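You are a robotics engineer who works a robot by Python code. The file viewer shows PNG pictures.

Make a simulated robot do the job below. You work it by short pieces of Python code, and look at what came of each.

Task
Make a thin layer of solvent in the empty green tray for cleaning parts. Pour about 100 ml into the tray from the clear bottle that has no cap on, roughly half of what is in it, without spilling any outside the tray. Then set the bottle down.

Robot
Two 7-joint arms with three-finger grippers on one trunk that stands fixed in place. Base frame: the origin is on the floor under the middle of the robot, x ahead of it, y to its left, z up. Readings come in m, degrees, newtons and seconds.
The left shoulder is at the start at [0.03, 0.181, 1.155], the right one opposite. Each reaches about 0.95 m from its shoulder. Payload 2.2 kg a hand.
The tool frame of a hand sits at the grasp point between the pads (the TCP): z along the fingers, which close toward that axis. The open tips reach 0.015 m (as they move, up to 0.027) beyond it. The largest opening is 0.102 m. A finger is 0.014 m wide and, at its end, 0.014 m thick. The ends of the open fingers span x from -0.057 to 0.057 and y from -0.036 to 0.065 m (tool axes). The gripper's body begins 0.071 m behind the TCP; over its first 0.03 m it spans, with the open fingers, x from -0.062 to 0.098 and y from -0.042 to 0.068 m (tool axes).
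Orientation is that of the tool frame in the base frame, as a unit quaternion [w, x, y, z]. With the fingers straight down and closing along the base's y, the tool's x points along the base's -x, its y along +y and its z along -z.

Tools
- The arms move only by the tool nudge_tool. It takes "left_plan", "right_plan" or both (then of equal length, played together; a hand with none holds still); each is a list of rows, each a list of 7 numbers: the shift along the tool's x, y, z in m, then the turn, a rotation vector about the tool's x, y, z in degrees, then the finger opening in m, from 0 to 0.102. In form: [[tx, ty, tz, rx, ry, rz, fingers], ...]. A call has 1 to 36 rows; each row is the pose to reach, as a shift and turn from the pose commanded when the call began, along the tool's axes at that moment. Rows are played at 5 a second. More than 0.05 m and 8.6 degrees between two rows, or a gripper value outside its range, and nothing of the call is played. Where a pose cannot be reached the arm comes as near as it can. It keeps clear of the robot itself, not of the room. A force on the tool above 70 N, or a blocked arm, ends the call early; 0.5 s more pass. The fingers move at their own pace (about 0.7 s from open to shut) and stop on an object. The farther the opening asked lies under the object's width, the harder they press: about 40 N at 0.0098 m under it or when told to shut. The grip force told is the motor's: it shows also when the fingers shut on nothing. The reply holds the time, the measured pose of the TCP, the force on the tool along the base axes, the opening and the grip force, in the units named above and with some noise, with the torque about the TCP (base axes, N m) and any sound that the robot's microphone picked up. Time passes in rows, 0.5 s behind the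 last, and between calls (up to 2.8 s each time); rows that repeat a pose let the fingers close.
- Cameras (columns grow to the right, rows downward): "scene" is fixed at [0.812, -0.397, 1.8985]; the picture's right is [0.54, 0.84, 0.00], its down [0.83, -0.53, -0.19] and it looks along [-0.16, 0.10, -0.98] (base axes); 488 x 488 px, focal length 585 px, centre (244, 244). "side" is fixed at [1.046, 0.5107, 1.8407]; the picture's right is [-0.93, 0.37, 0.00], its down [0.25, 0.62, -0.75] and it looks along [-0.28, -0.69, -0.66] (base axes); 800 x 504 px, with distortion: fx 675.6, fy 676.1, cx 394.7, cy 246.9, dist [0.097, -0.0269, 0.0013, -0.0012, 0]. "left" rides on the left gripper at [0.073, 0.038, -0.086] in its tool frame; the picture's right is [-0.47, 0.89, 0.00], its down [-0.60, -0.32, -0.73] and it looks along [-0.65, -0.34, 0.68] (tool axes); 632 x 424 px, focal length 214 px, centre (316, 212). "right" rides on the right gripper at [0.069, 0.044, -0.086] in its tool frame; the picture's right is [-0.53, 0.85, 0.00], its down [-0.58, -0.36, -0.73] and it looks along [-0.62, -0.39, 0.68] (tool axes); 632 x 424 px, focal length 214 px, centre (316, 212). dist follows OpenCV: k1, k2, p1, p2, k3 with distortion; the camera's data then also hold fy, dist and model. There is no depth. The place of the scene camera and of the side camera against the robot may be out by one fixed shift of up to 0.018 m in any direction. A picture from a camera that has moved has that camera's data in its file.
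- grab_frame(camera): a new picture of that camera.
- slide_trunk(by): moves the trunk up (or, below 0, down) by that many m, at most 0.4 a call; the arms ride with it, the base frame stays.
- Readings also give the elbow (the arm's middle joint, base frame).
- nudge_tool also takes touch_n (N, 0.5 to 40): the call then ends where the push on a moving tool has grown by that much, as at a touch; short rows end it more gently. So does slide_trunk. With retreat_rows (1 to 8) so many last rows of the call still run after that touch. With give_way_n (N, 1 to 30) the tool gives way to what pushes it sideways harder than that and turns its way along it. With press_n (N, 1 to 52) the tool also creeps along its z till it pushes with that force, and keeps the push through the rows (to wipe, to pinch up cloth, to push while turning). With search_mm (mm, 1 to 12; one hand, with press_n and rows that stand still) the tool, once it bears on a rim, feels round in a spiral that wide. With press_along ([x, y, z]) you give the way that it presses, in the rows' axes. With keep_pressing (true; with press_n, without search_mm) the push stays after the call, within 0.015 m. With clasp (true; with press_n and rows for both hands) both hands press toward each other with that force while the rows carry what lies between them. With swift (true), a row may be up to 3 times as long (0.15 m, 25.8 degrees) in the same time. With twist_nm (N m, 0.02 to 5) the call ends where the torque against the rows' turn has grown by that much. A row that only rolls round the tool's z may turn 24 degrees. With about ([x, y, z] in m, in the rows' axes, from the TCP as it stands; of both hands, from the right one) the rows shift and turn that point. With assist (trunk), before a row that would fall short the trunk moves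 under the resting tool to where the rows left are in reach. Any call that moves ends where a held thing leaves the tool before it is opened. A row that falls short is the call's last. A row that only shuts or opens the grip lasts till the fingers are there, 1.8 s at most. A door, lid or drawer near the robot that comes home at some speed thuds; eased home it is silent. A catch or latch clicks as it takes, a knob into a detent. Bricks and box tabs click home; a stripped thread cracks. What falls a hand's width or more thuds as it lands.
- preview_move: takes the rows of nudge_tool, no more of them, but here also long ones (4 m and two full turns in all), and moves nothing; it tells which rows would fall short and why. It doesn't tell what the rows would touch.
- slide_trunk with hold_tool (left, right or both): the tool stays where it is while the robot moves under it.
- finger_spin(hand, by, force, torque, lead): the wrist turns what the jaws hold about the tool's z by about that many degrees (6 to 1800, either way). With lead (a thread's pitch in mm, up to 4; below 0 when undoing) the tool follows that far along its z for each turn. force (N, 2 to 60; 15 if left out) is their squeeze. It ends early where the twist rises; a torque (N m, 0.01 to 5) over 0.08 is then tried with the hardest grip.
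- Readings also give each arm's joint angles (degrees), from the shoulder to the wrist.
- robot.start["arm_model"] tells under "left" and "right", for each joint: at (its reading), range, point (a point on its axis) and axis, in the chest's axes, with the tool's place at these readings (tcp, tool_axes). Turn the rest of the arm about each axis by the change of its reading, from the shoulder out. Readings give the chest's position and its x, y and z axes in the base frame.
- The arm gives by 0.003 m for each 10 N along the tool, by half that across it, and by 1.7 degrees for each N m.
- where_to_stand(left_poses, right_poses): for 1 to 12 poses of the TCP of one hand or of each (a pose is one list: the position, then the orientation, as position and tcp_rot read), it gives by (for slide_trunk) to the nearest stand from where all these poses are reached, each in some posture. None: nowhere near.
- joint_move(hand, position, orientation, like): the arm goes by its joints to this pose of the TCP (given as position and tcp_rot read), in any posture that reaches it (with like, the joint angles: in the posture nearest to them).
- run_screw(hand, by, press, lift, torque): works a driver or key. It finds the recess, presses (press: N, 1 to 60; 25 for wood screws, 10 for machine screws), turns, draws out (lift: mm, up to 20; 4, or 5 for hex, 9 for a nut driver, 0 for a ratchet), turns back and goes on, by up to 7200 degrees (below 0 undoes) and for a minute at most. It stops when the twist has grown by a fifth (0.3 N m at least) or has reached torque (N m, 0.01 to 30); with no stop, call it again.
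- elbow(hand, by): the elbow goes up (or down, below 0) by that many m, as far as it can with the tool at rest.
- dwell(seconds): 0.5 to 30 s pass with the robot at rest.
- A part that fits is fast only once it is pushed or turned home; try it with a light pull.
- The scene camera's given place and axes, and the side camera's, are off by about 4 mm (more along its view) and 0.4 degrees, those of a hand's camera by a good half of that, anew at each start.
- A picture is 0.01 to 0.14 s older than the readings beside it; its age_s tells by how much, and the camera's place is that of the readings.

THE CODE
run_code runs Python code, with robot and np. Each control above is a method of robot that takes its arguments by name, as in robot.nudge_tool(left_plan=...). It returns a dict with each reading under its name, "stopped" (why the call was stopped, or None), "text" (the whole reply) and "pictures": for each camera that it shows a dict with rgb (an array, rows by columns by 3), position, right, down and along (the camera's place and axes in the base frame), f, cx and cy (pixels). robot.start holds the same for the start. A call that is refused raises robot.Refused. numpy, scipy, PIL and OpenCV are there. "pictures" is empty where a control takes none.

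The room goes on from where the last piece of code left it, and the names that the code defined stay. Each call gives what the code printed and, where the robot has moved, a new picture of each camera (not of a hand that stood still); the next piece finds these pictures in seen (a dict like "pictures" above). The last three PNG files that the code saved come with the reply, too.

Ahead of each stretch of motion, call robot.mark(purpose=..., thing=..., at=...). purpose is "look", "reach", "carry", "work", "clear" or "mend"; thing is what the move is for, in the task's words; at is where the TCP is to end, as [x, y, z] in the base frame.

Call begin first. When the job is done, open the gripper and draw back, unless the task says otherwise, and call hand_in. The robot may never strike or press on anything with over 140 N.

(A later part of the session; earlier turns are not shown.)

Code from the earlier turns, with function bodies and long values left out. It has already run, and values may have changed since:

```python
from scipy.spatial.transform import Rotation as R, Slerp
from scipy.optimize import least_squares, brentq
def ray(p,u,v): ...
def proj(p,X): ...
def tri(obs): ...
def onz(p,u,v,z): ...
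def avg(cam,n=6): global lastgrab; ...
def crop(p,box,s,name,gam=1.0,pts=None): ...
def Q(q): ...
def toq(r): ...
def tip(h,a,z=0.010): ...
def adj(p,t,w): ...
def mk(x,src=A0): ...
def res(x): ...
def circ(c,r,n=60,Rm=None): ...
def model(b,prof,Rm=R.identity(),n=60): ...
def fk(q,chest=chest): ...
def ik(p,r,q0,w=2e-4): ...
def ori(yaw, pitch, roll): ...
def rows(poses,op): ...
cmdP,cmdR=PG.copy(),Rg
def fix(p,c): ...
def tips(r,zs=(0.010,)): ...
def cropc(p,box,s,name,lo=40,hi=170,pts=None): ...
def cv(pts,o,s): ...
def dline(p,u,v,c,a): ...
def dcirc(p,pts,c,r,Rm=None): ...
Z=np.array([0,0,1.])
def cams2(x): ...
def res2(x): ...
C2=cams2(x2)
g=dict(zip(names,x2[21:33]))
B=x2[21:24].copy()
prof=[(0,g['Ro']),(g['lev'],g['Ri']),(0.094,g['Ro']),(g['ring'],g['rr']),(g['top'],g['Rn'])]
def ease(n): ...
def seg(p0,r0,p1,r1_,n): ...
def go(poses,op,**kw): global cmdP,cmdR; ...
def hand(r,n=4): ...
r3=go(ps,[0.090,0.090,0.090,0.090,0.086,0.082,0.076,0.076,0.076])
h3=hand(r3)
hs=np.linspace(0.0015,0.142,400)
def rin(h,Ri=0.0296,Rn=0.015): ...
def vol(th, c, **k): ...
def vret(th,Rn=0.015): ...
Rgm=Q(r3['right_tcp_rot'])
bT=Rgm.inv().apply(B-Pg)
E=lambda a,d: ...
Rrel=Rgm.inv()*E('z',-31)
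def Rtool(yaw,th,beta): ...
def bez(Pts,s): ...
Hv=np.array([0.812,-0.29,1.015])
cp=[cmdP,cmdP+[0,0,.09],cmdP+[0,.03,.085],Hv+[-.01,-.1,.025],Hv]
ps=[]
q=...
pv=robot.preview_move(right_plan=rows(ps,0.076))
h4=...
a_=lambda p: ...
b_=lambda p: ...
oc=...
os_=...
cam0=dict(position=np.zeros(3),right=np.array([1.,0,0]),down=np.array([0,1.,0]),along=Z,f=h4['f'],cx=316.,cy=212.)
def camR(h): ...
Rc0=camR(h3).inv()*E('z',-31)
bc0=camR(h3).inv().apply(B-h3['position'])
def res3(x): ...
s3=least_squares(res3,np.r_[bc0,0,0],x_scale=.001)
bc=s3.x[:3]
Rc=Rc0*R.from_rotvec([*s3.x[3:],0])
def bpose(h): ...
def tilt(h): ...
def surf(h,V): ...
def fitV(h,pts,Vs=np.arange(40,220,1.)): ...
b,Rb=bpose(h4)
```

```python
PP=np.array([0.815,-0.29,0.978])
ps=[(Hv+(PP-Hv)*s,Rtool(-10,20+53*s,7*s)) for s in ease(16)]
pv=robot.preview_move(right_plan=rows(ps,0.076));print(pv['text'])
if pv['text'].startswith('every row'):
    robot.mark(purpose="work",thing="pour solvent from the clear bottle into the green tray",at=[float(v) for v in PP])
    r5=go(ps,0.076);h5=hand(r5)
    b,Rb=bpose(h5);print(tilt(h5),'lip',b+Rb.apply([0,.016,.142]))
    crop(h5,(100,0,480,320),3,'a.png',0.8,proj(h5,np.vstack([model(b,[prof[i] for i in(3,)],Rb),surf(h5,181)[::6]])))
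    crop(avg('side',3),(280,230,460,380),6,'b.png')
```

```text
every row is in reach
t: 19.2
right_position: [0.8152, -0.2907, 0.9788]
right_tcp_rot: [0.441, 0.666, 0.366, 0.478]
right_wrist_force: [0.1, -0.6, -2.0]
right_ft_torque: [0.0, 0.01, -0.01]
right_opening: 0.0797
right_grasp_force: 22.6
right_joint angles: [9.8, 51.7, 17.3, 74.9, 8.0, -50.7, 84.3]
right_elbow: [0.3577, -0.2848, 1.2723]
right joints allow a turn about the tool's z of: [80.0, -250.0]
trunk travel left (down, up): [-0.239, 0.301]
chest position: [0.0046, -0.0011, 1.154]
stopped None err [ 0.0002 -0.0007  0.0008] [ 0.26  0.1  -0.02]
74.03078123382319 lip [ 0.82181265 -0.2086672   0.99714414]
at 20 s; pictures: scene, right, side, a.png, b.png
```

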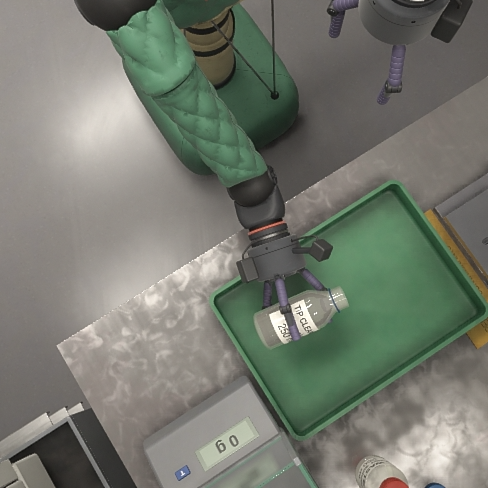

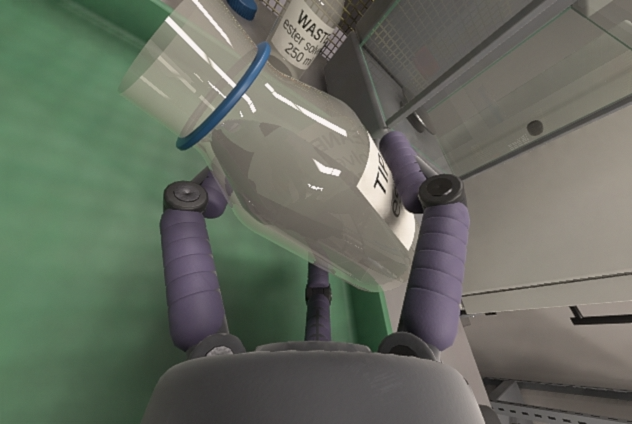

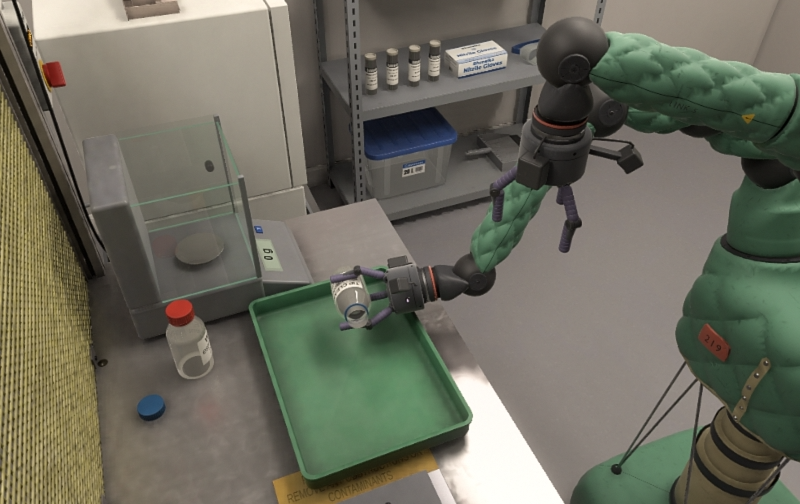

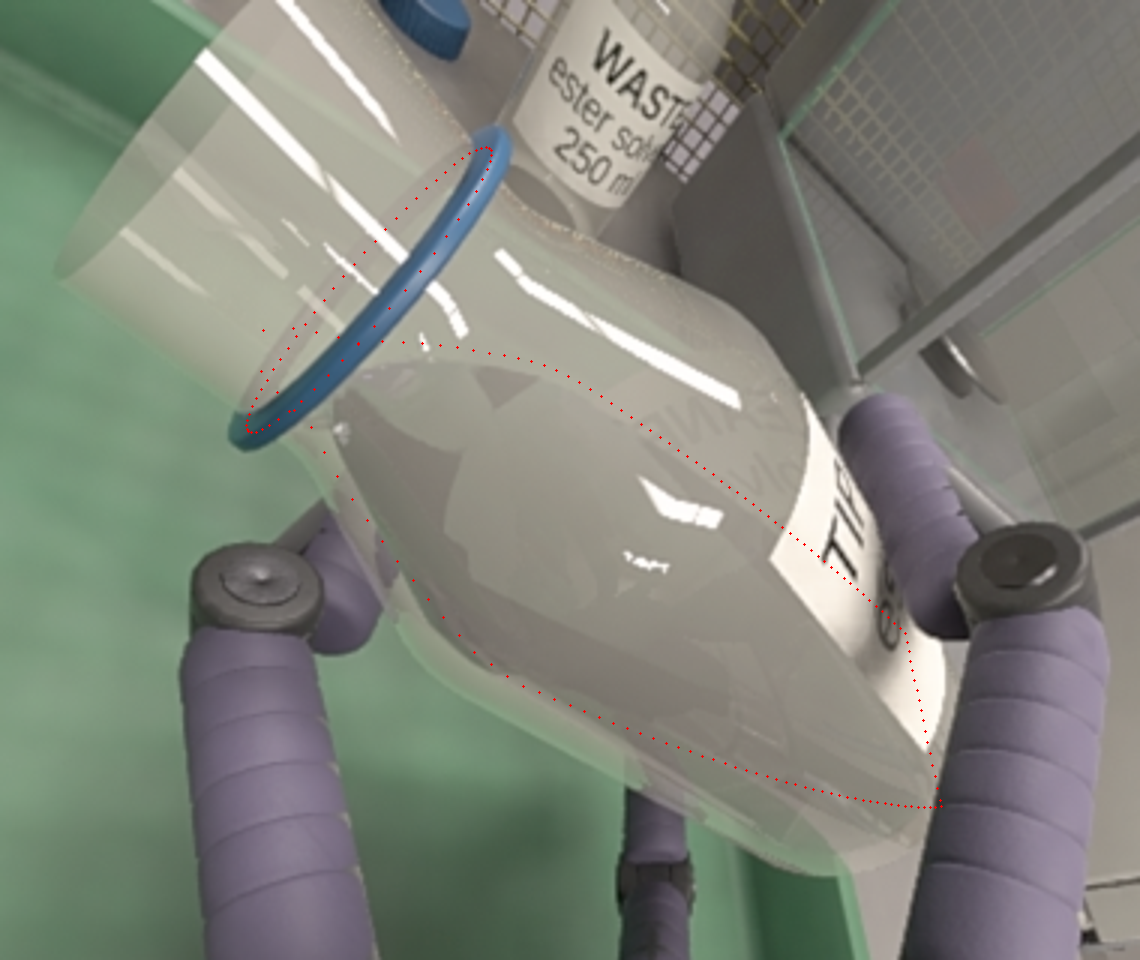

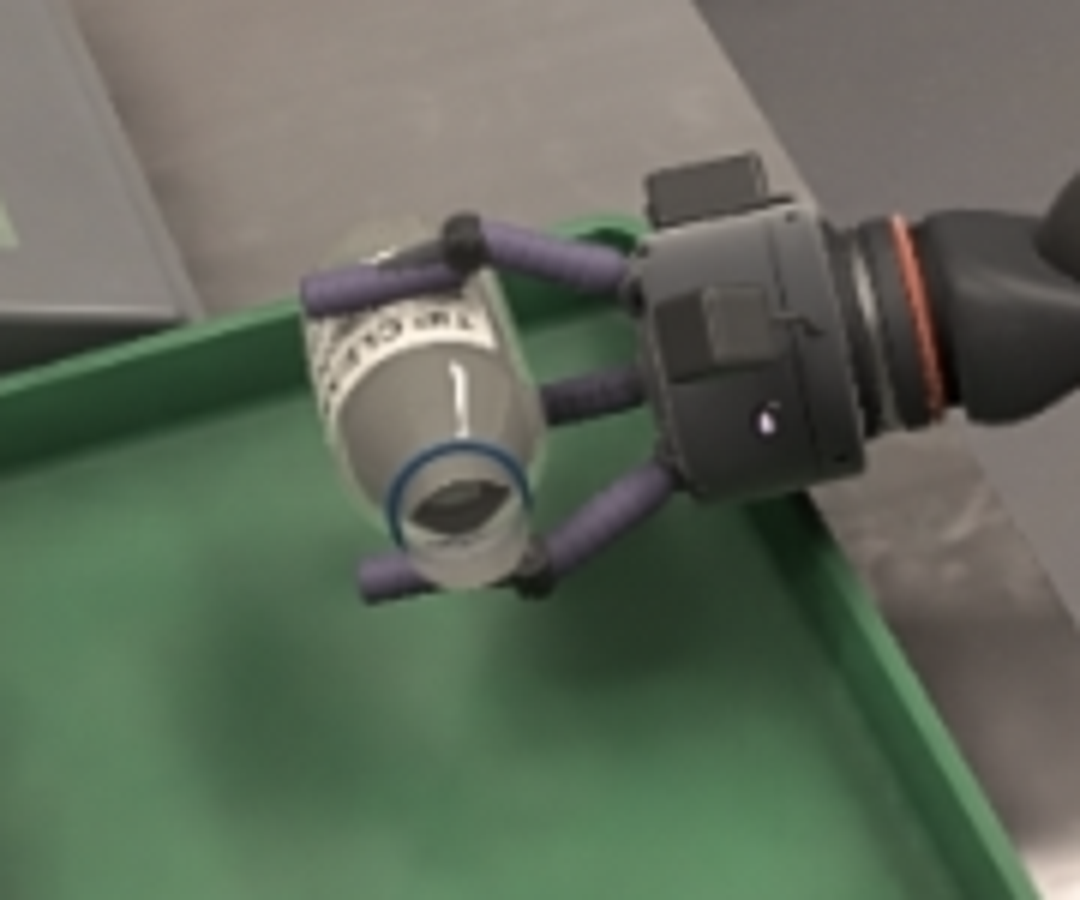

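```python
cropc(h5,(180,80,430,300),5,'a.png',70,160); s5=avg('scene',4); crop(s5,(240,260,380,370),8,'b.png')
```

```text
at 20 s; pictures: a.png, b.png
```

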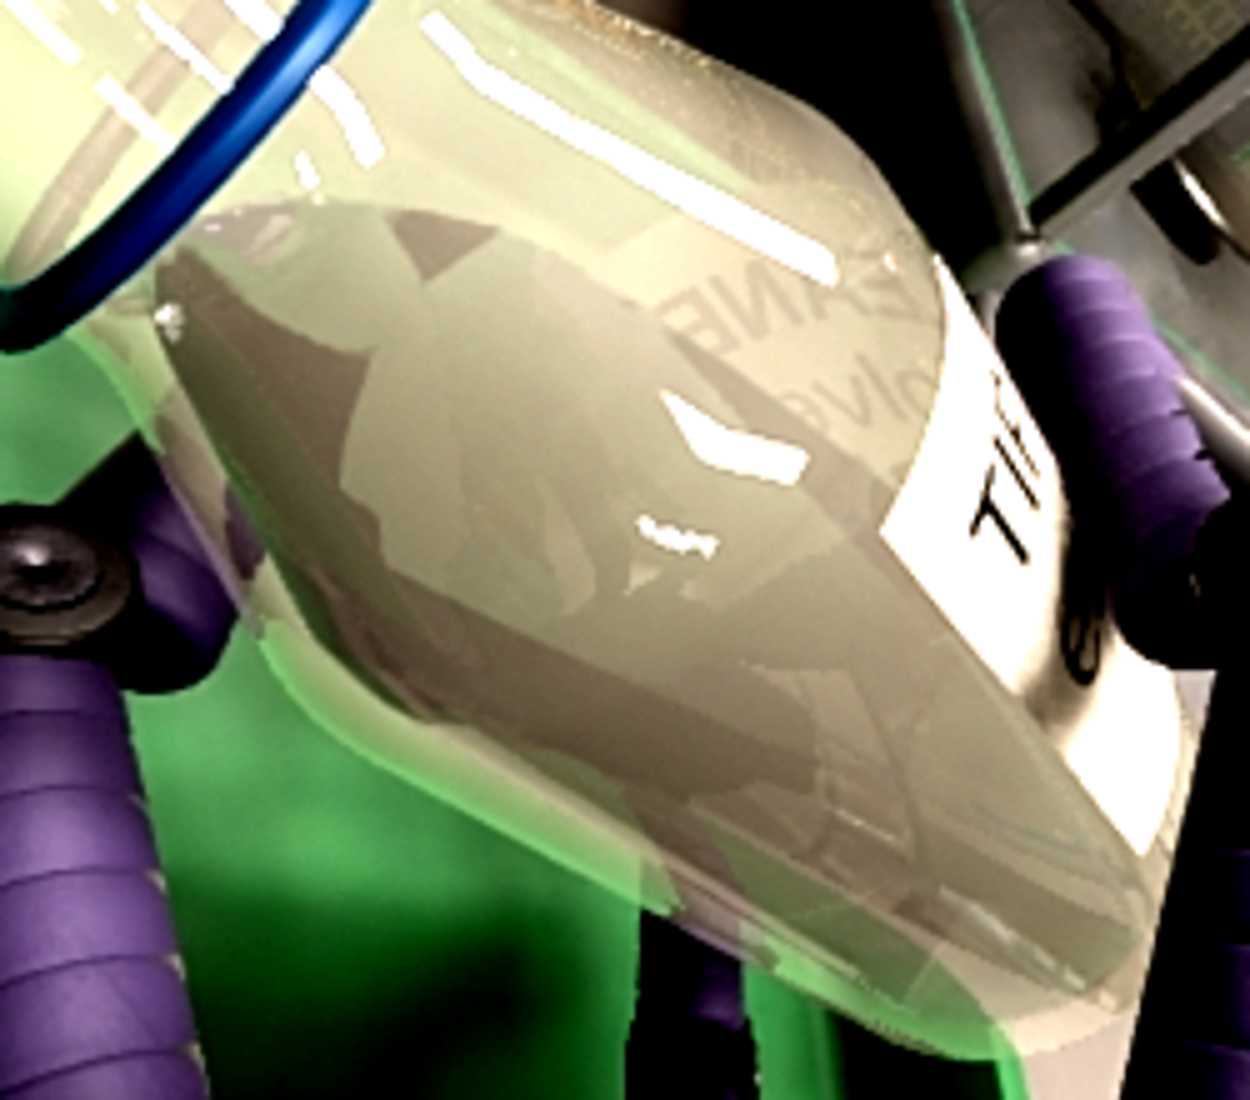

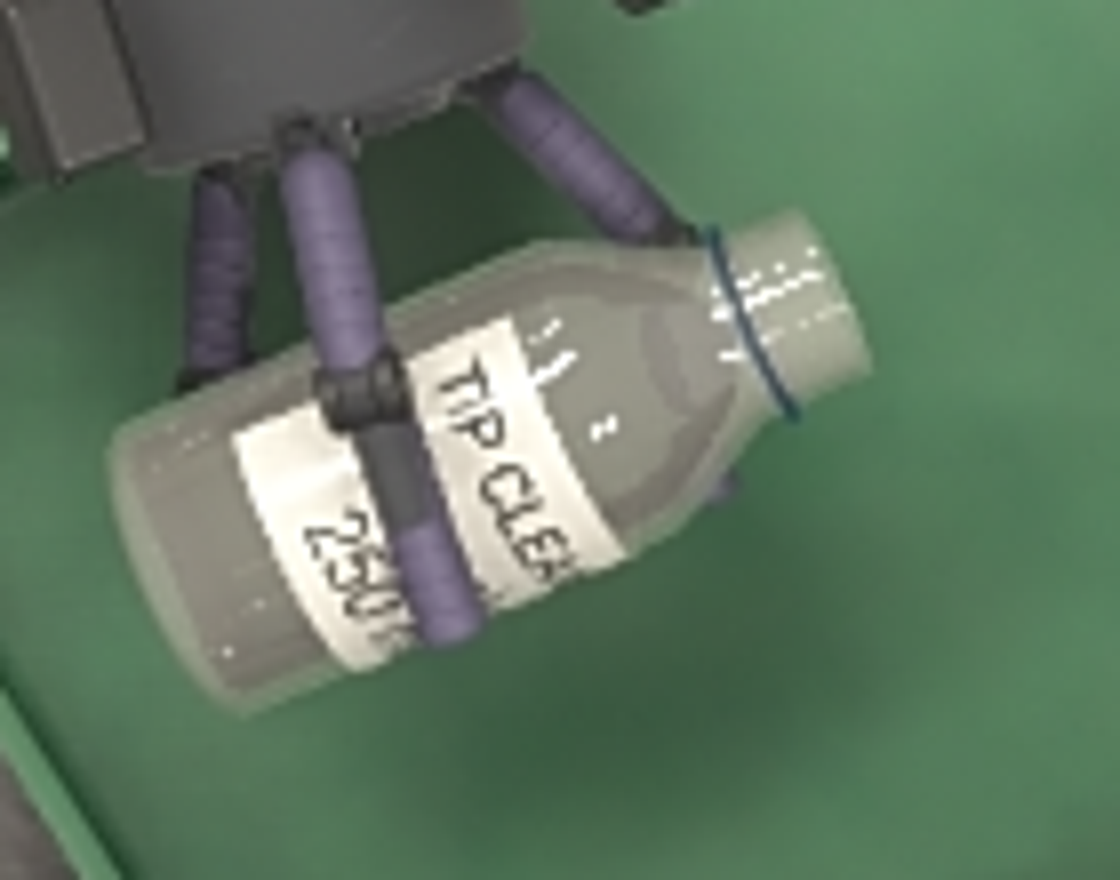

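```python
def edge_hr(h,pts,c):
    b,Rb=bpose(h);out=[]
    for u,v in pts:
        X=Rb.inv().apply(onz(h,u,v,b[2]+c)-b);out.append((X[2],np.hypot(X[0],X[1])*np.sign(X[0])))
    return np.array(out)
e5=cv([(860,480),(780,415),(700,355),(640,305),(570,262),(500,228),(400,208),(300,200),(200,220),(155,285),(165,350),(215,440),(280,570),(330,655),(420,720)],(180,80),5)
for V in(160,170,181):
    c=brentq(lambda c:vol(tilt(h5),c)-V,-.05,.15);print(V,round(c,4));print((edge_hr(h5,e5,c)*1000).round(1).T)
cropc(h5,(180,80,430,300),5,'a.png',70,160,proj(h5,np.vstack([surf(h5,V)[::5] for V in(165,)])))
S5=dict(C2['scene'],rgb=s5['rgb']);b,Rb=bpose(h5)
crop(S5,(240,260,380,370),8,'b.png',1,proj(S5,np.vstack([surf(h5,165)[::8],model(b,[prof[i] for i in(0,3,4)],Rb,30)])))
D5=dict(C2['side'],rgb=avg('side',4)['rgb']);crop(D5,(320,255,400,335),12,'c.png',1,proj(D5,np.vstack([surf(h5,165)[::8],model(b,[prof[i] for i in(0,3,4)],Rb,30)])))
```

```text
160 0.0176
[[ 44.6  57.6  69.4  77.7  86.5  94.4 103.7 111.4 117.1 117.8 115.5 110.5
  103.9  99.1  92. ]
 [ 27.8  29.3  30.3  32.   31.7  30.3  25.5  21.1  17.   15.5 -16.1 -17.9
  -23.  -26.9 -28.3]]
170 0.0191
[[ 46.8  59.4  71.   79.1  87.7  95.4 104.5 111.9 117.5 118.2 116.  111.1
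  104.6 100.   93. ]
 [ 25.9  27.1  27.9  29.5  29.1  27.7  23.   18.6  14.9 -14.2 -15.4 -17.8
  -23.3 -27.3 -28.9]]
181 0.0209
[[ 49.2  61.5  72.7  80.6  89.   96.4 105.3 112.5 118.  118.6 116.5 111.8
  105.4 100.9  94.1]
 [ 23.8  24.8  25.4  26.8  26.4  25.   20.2  15.9  12.7 -13.  -14.9 -17.9
  -23.8 -27.9 -29.6]]
at 20 s; pictures: a.png, b.png, c.png
```

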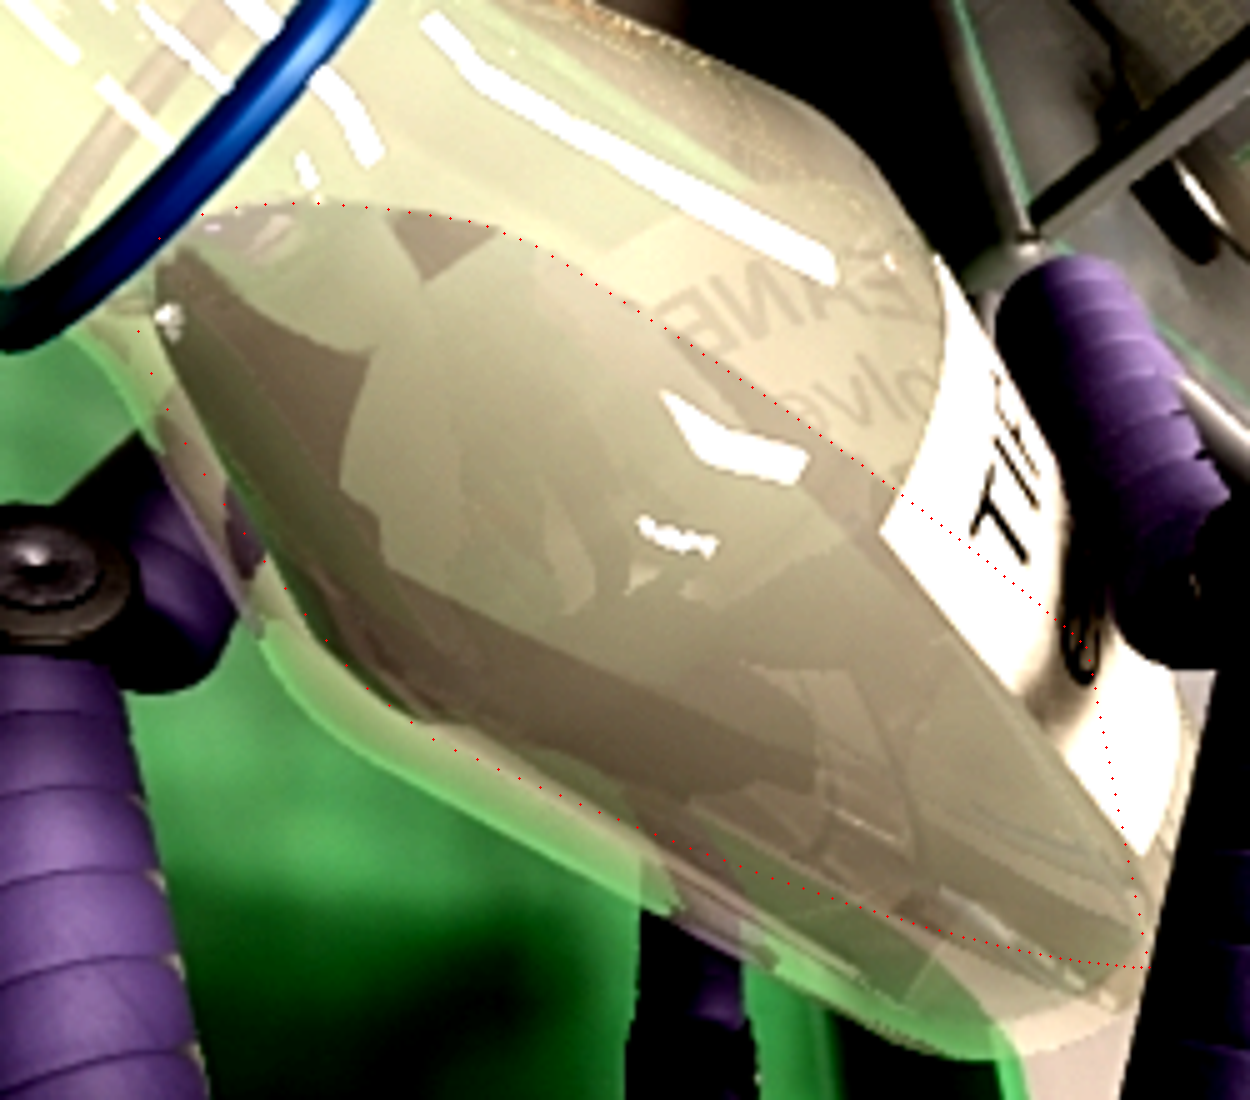

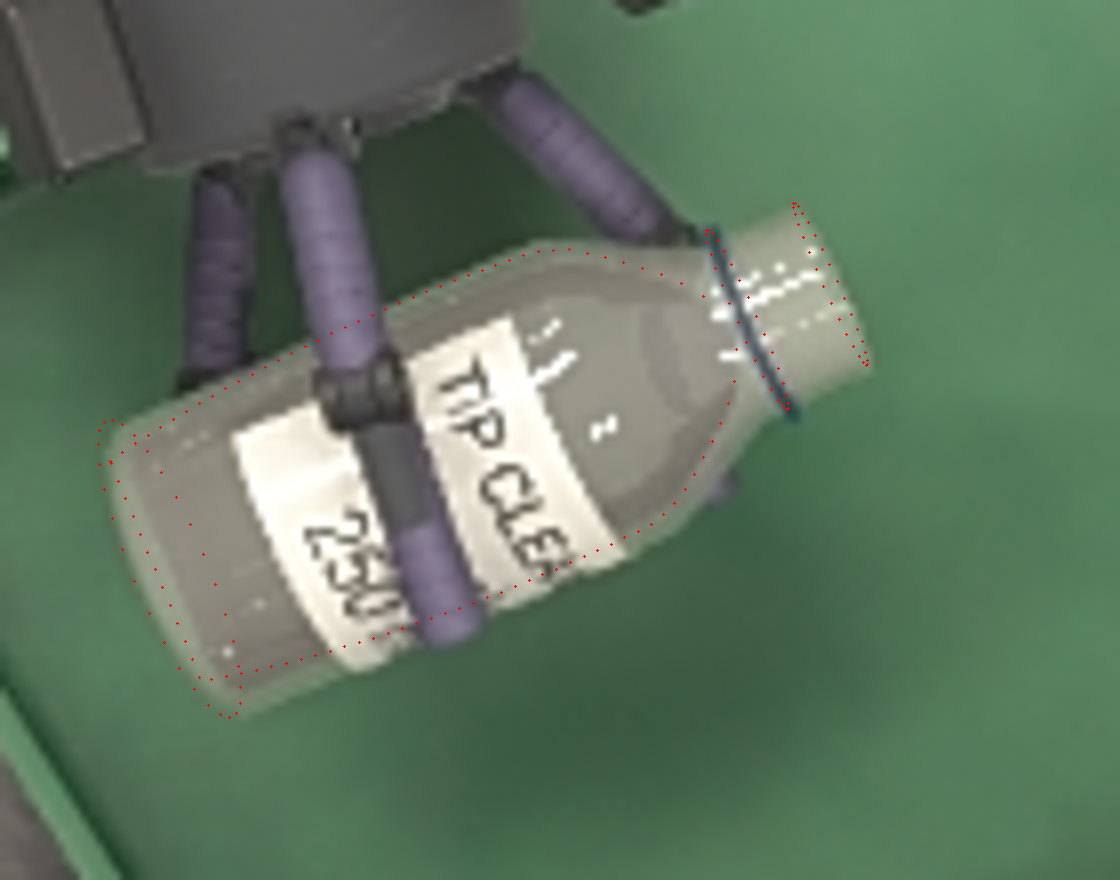

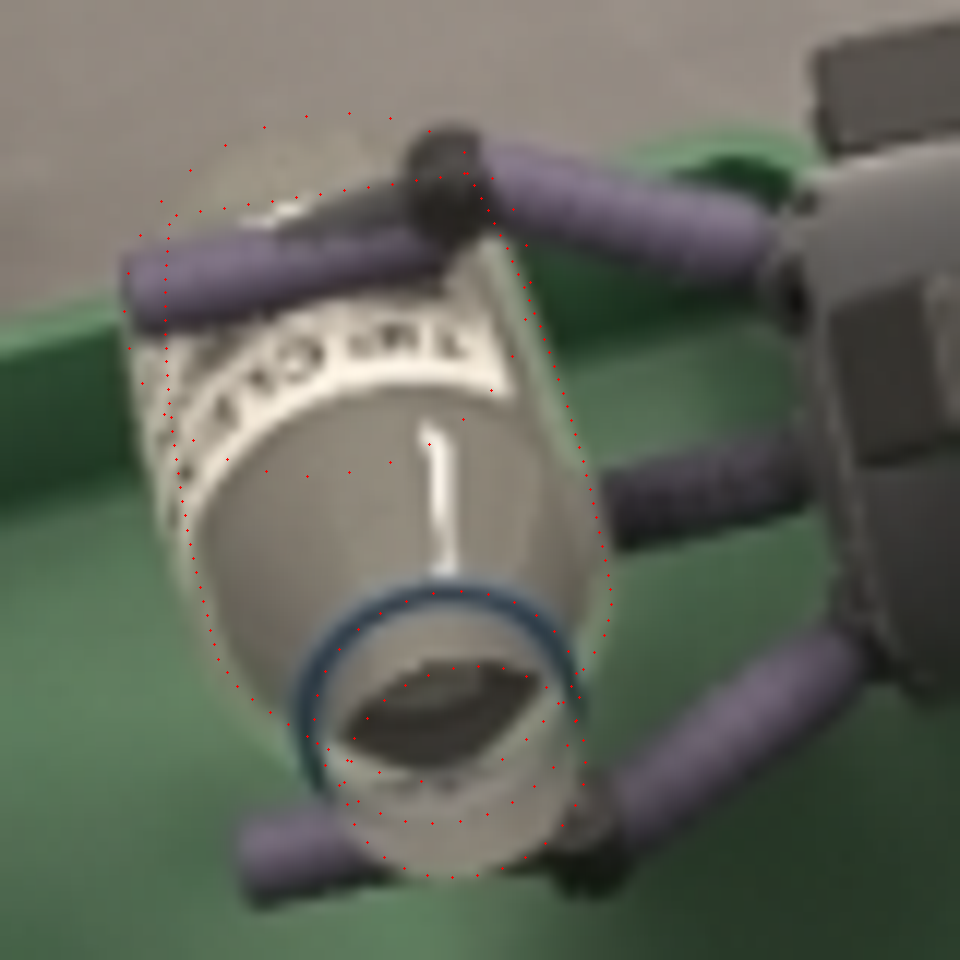

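```python
b,Rb=bpose(h5);lipT=Q(r5['right_tcp_rot']).inv().apply(b+Rb.apply([0,.016,.142])-np.array(r5['right_position']))
def pourpose(th): return (PP+[0,0,(th-73)*0.0001],Rtool(-10,th,7))
ps=[pourpose(73+9*s) for s in ease(12)]+[pourpose(82)]*4
r6=go(ps,0.076);h6a=hand(r6,1);h6=hand(r6,3)
print(tilt(h6),vret(tilt(h6)))
cropc(h6a,(100,30,430,300),4,'a.png',70,170,proj(h6,surf(h6,vret(tilt(h6)))[::5]))
crop(avg('side',1),(260,240,480,480),5,'b.png')
```

```text
t: 23.0
right_position: [0.8157, -0.2908, 0.979]
right_tcp_rot: [0.487, 0.634, 0.409, 0.439]
right_wrist_force: [0.0, -1.1, -2.2]
right_mean force: [-0.14, 0.26, -1.54]
right_ft_torque: [0.01, -0.01, 0.0]
right_opening: 0.0797
right_grasp_force: 22.6
right_joint angles: [9.4, 52.3, 17.5, 74.3, 9.4, -52.4, 74.5]
right_elbow: [0.3641, -0.2821, 1.271]
right joints allow a turn about the tool's z of: [90.0, -240.0]
trunk travel left (down, up): [-0.239, 0.301]
chest position: [0.0045, -0.0011, 1.154]
stopped None err [ 0.0007 -0.0008  0.0001] [-0.    0.01  0.1 ]
83.15172636595334 116.91333755475756
at 24 s; pictures: scene, right, side, a.png, b.png
```

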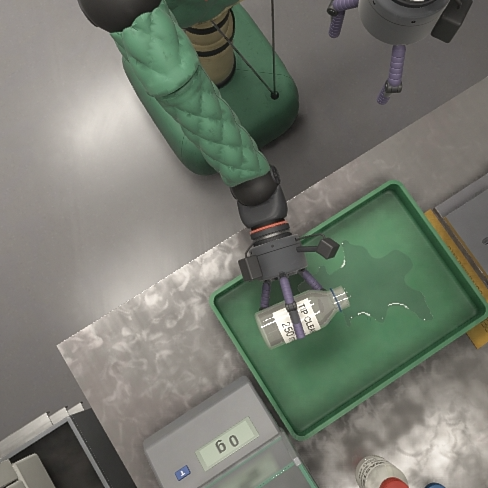

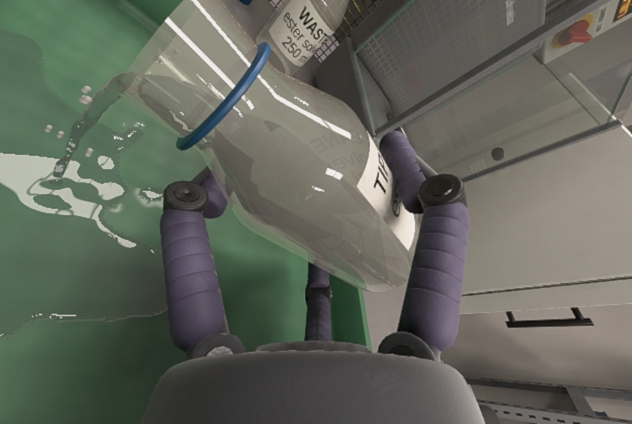

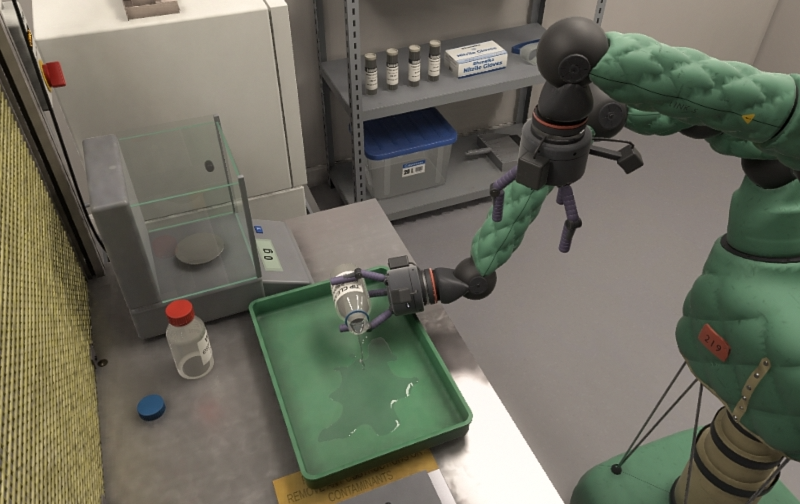

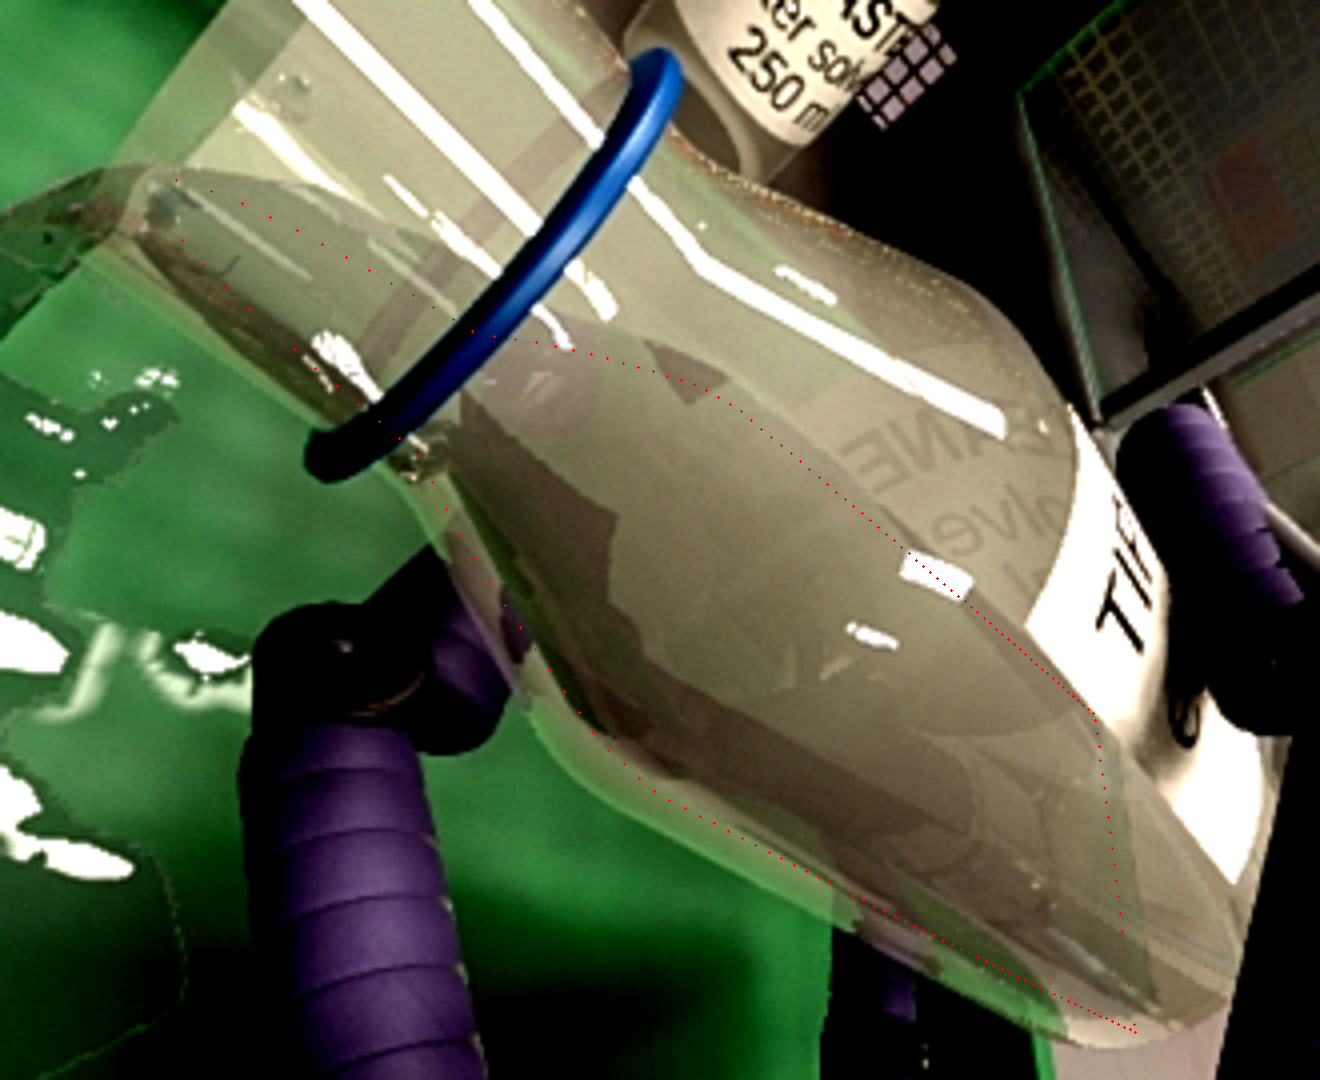

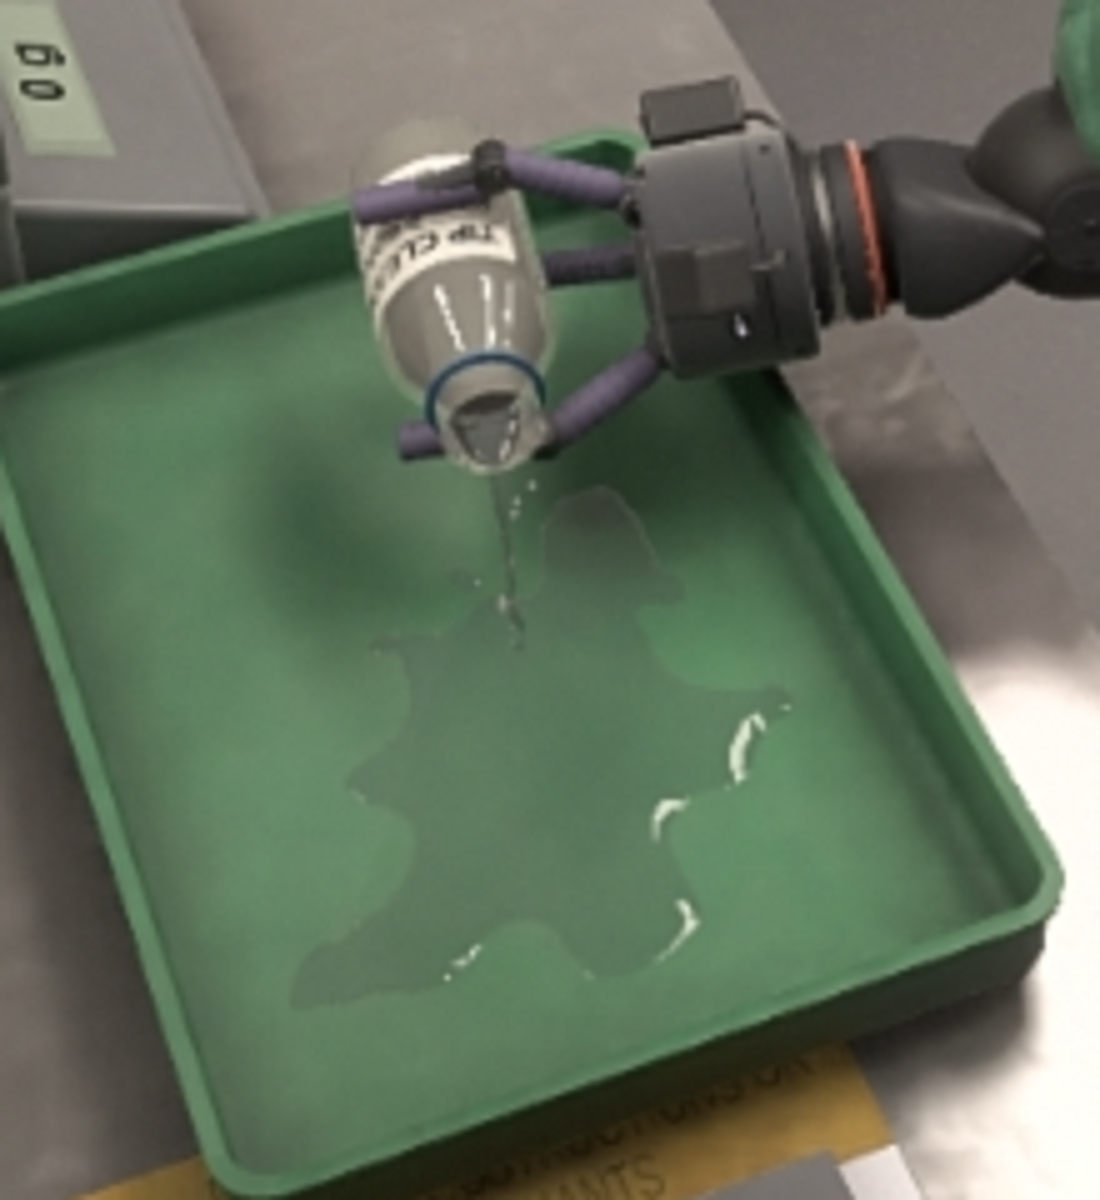

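```python
e6=cv([(200,168),(300,185),(400,222),(560,310),(650,335),(730,375),(800,435),(860,495),(900,535),(990,610),(1050,660),(1095,712),(1115,800),(1135,900),(1152,990)],(100,30),4)
print(fitV(h6a,e6[3:11]),fitV(h6a,e6[11:]),fitV(h6a,e6[:3]),fitV(h5,e5[:9]))
def area(p,poly,z=0.905):
    X=np.array([onz(p,u,v,z)[:2] for u,v in poly]);return abs(np.sum(X[:,0]*np.roll(X[:,1],1)-X[:,1]*np.roll(X[:,0],1)))/2*1e4
print(area(C2['side'],cv([(545,520),(600,487),(640,520),(685,595),(640,605),(660,680),(790,695),(750,780),(680,810),(700,920),(660,965),(600,978),(530,922),(450,985),(295,1005),(310,955),(390,905),(412,830),(347,785),(405,720),(405,670),(372,645),(450,630),(490,595),(540,590)],(260,240),5)))
h6b=hand(r6,1);cropc(h6b,(100,30,430,300),4,'a.png',70,170);crop(avg('side',1),(260,240,480,480),5,'b.png')
```

```text
(np.float64(137.0), np.float64(1.5180937541750423)) (np.float64(133.0), np.float64(1.4199760108877293)) (np.float64(125.0), np.float64(6.209241740321502)) (np.float64(164.0), np.float64(1.2411515896601164))
175.58113405510656
at 27 s; pictures: a.png, b.png
```

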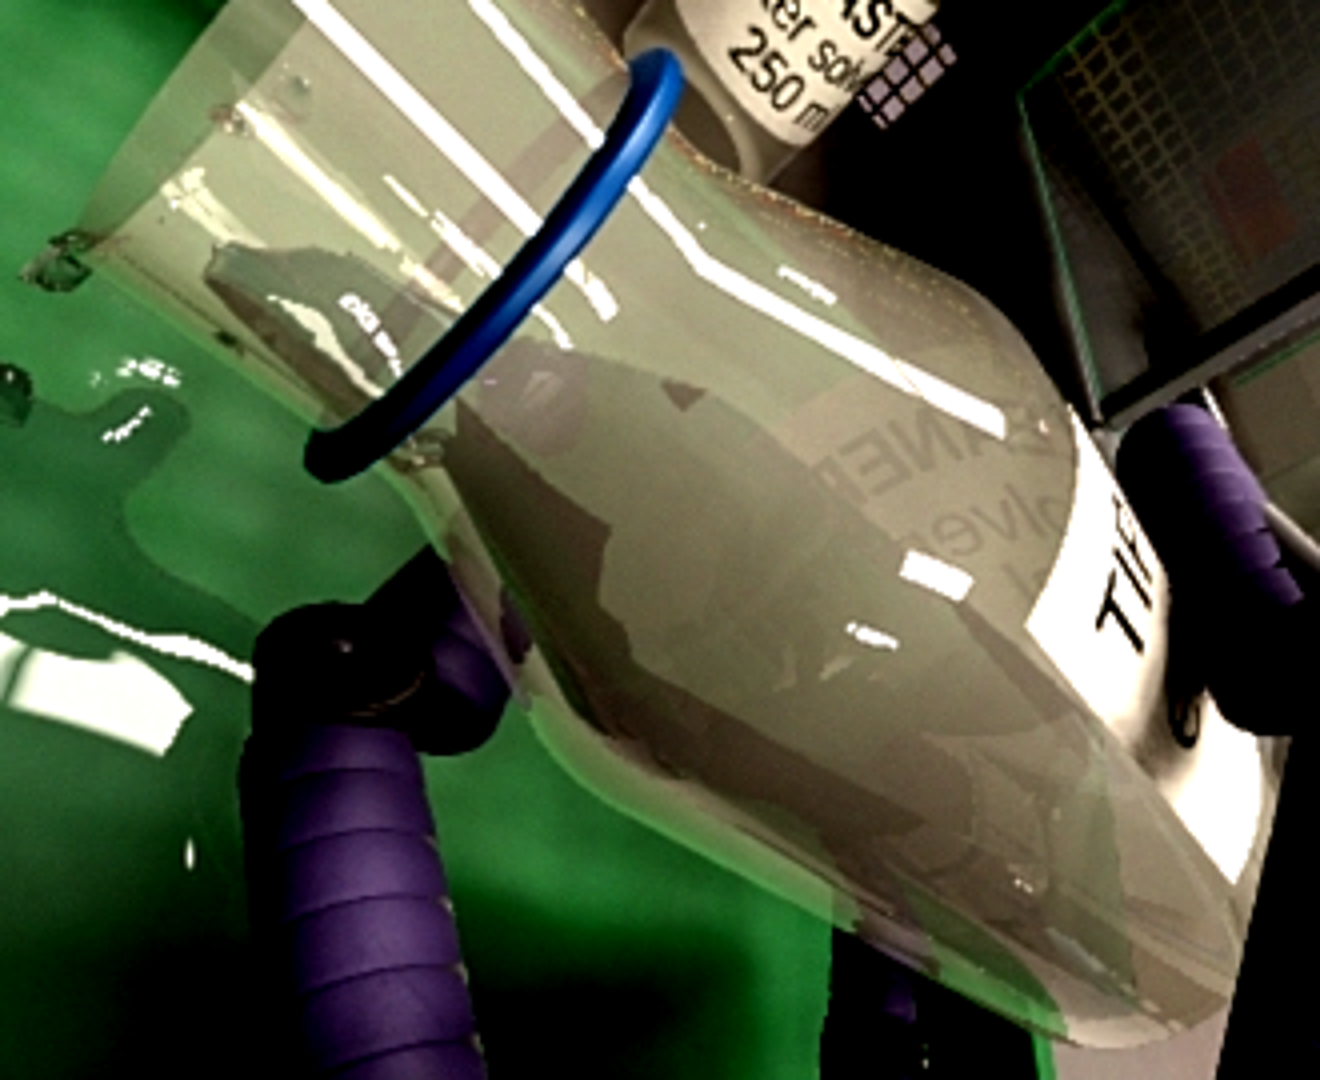

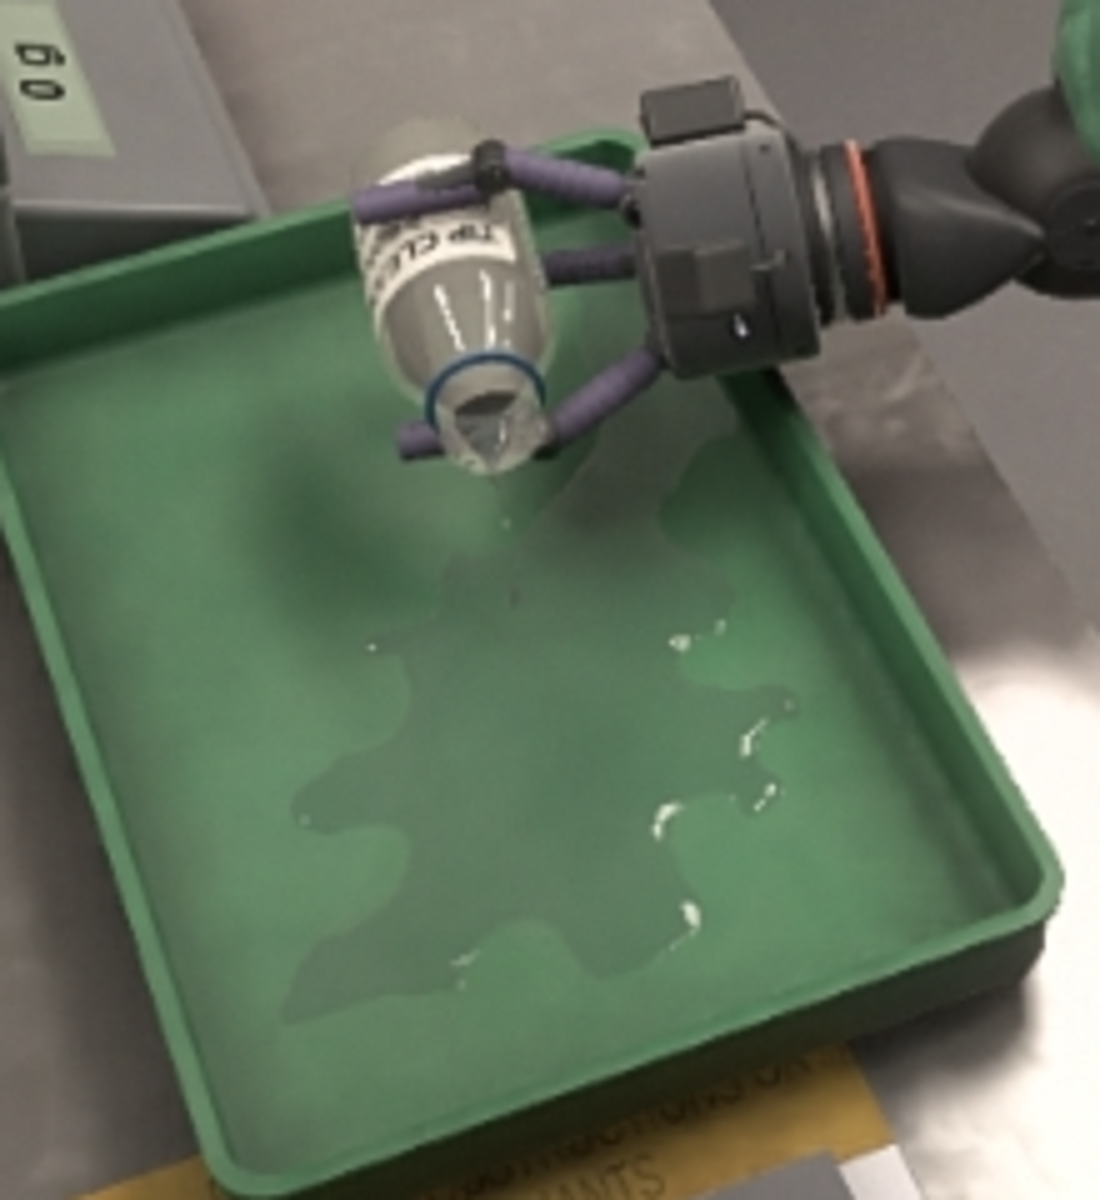

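```python
e7=cv([(540,340),(620,362),(700,388),(760,425),(830,495),(890,548),(970,605),(1040,675),(1105,765),(1118,870),(1135,990)],(100,30),4)
print(tilt(h6b),fitV(h6b,e7[:8]),fitV(h6b,e7[8:]))
h6c=hand(r6,2);cropc(h6c,(180,80,430,300),5,'a.png',60,150,proj(h6c,surf(h6c,117)[::6]))
s6=avg('scene',3);cropc(s6,(200,170,488,450),4,'b.png',50,160)
```

```text
83.14677091906918 (np.float64(116.0), np.float64(1.073737206461003)) (np.float64(122.0), np.float64(0.3108553184135272))
at 31 s; pictures: a.png, b.png
```

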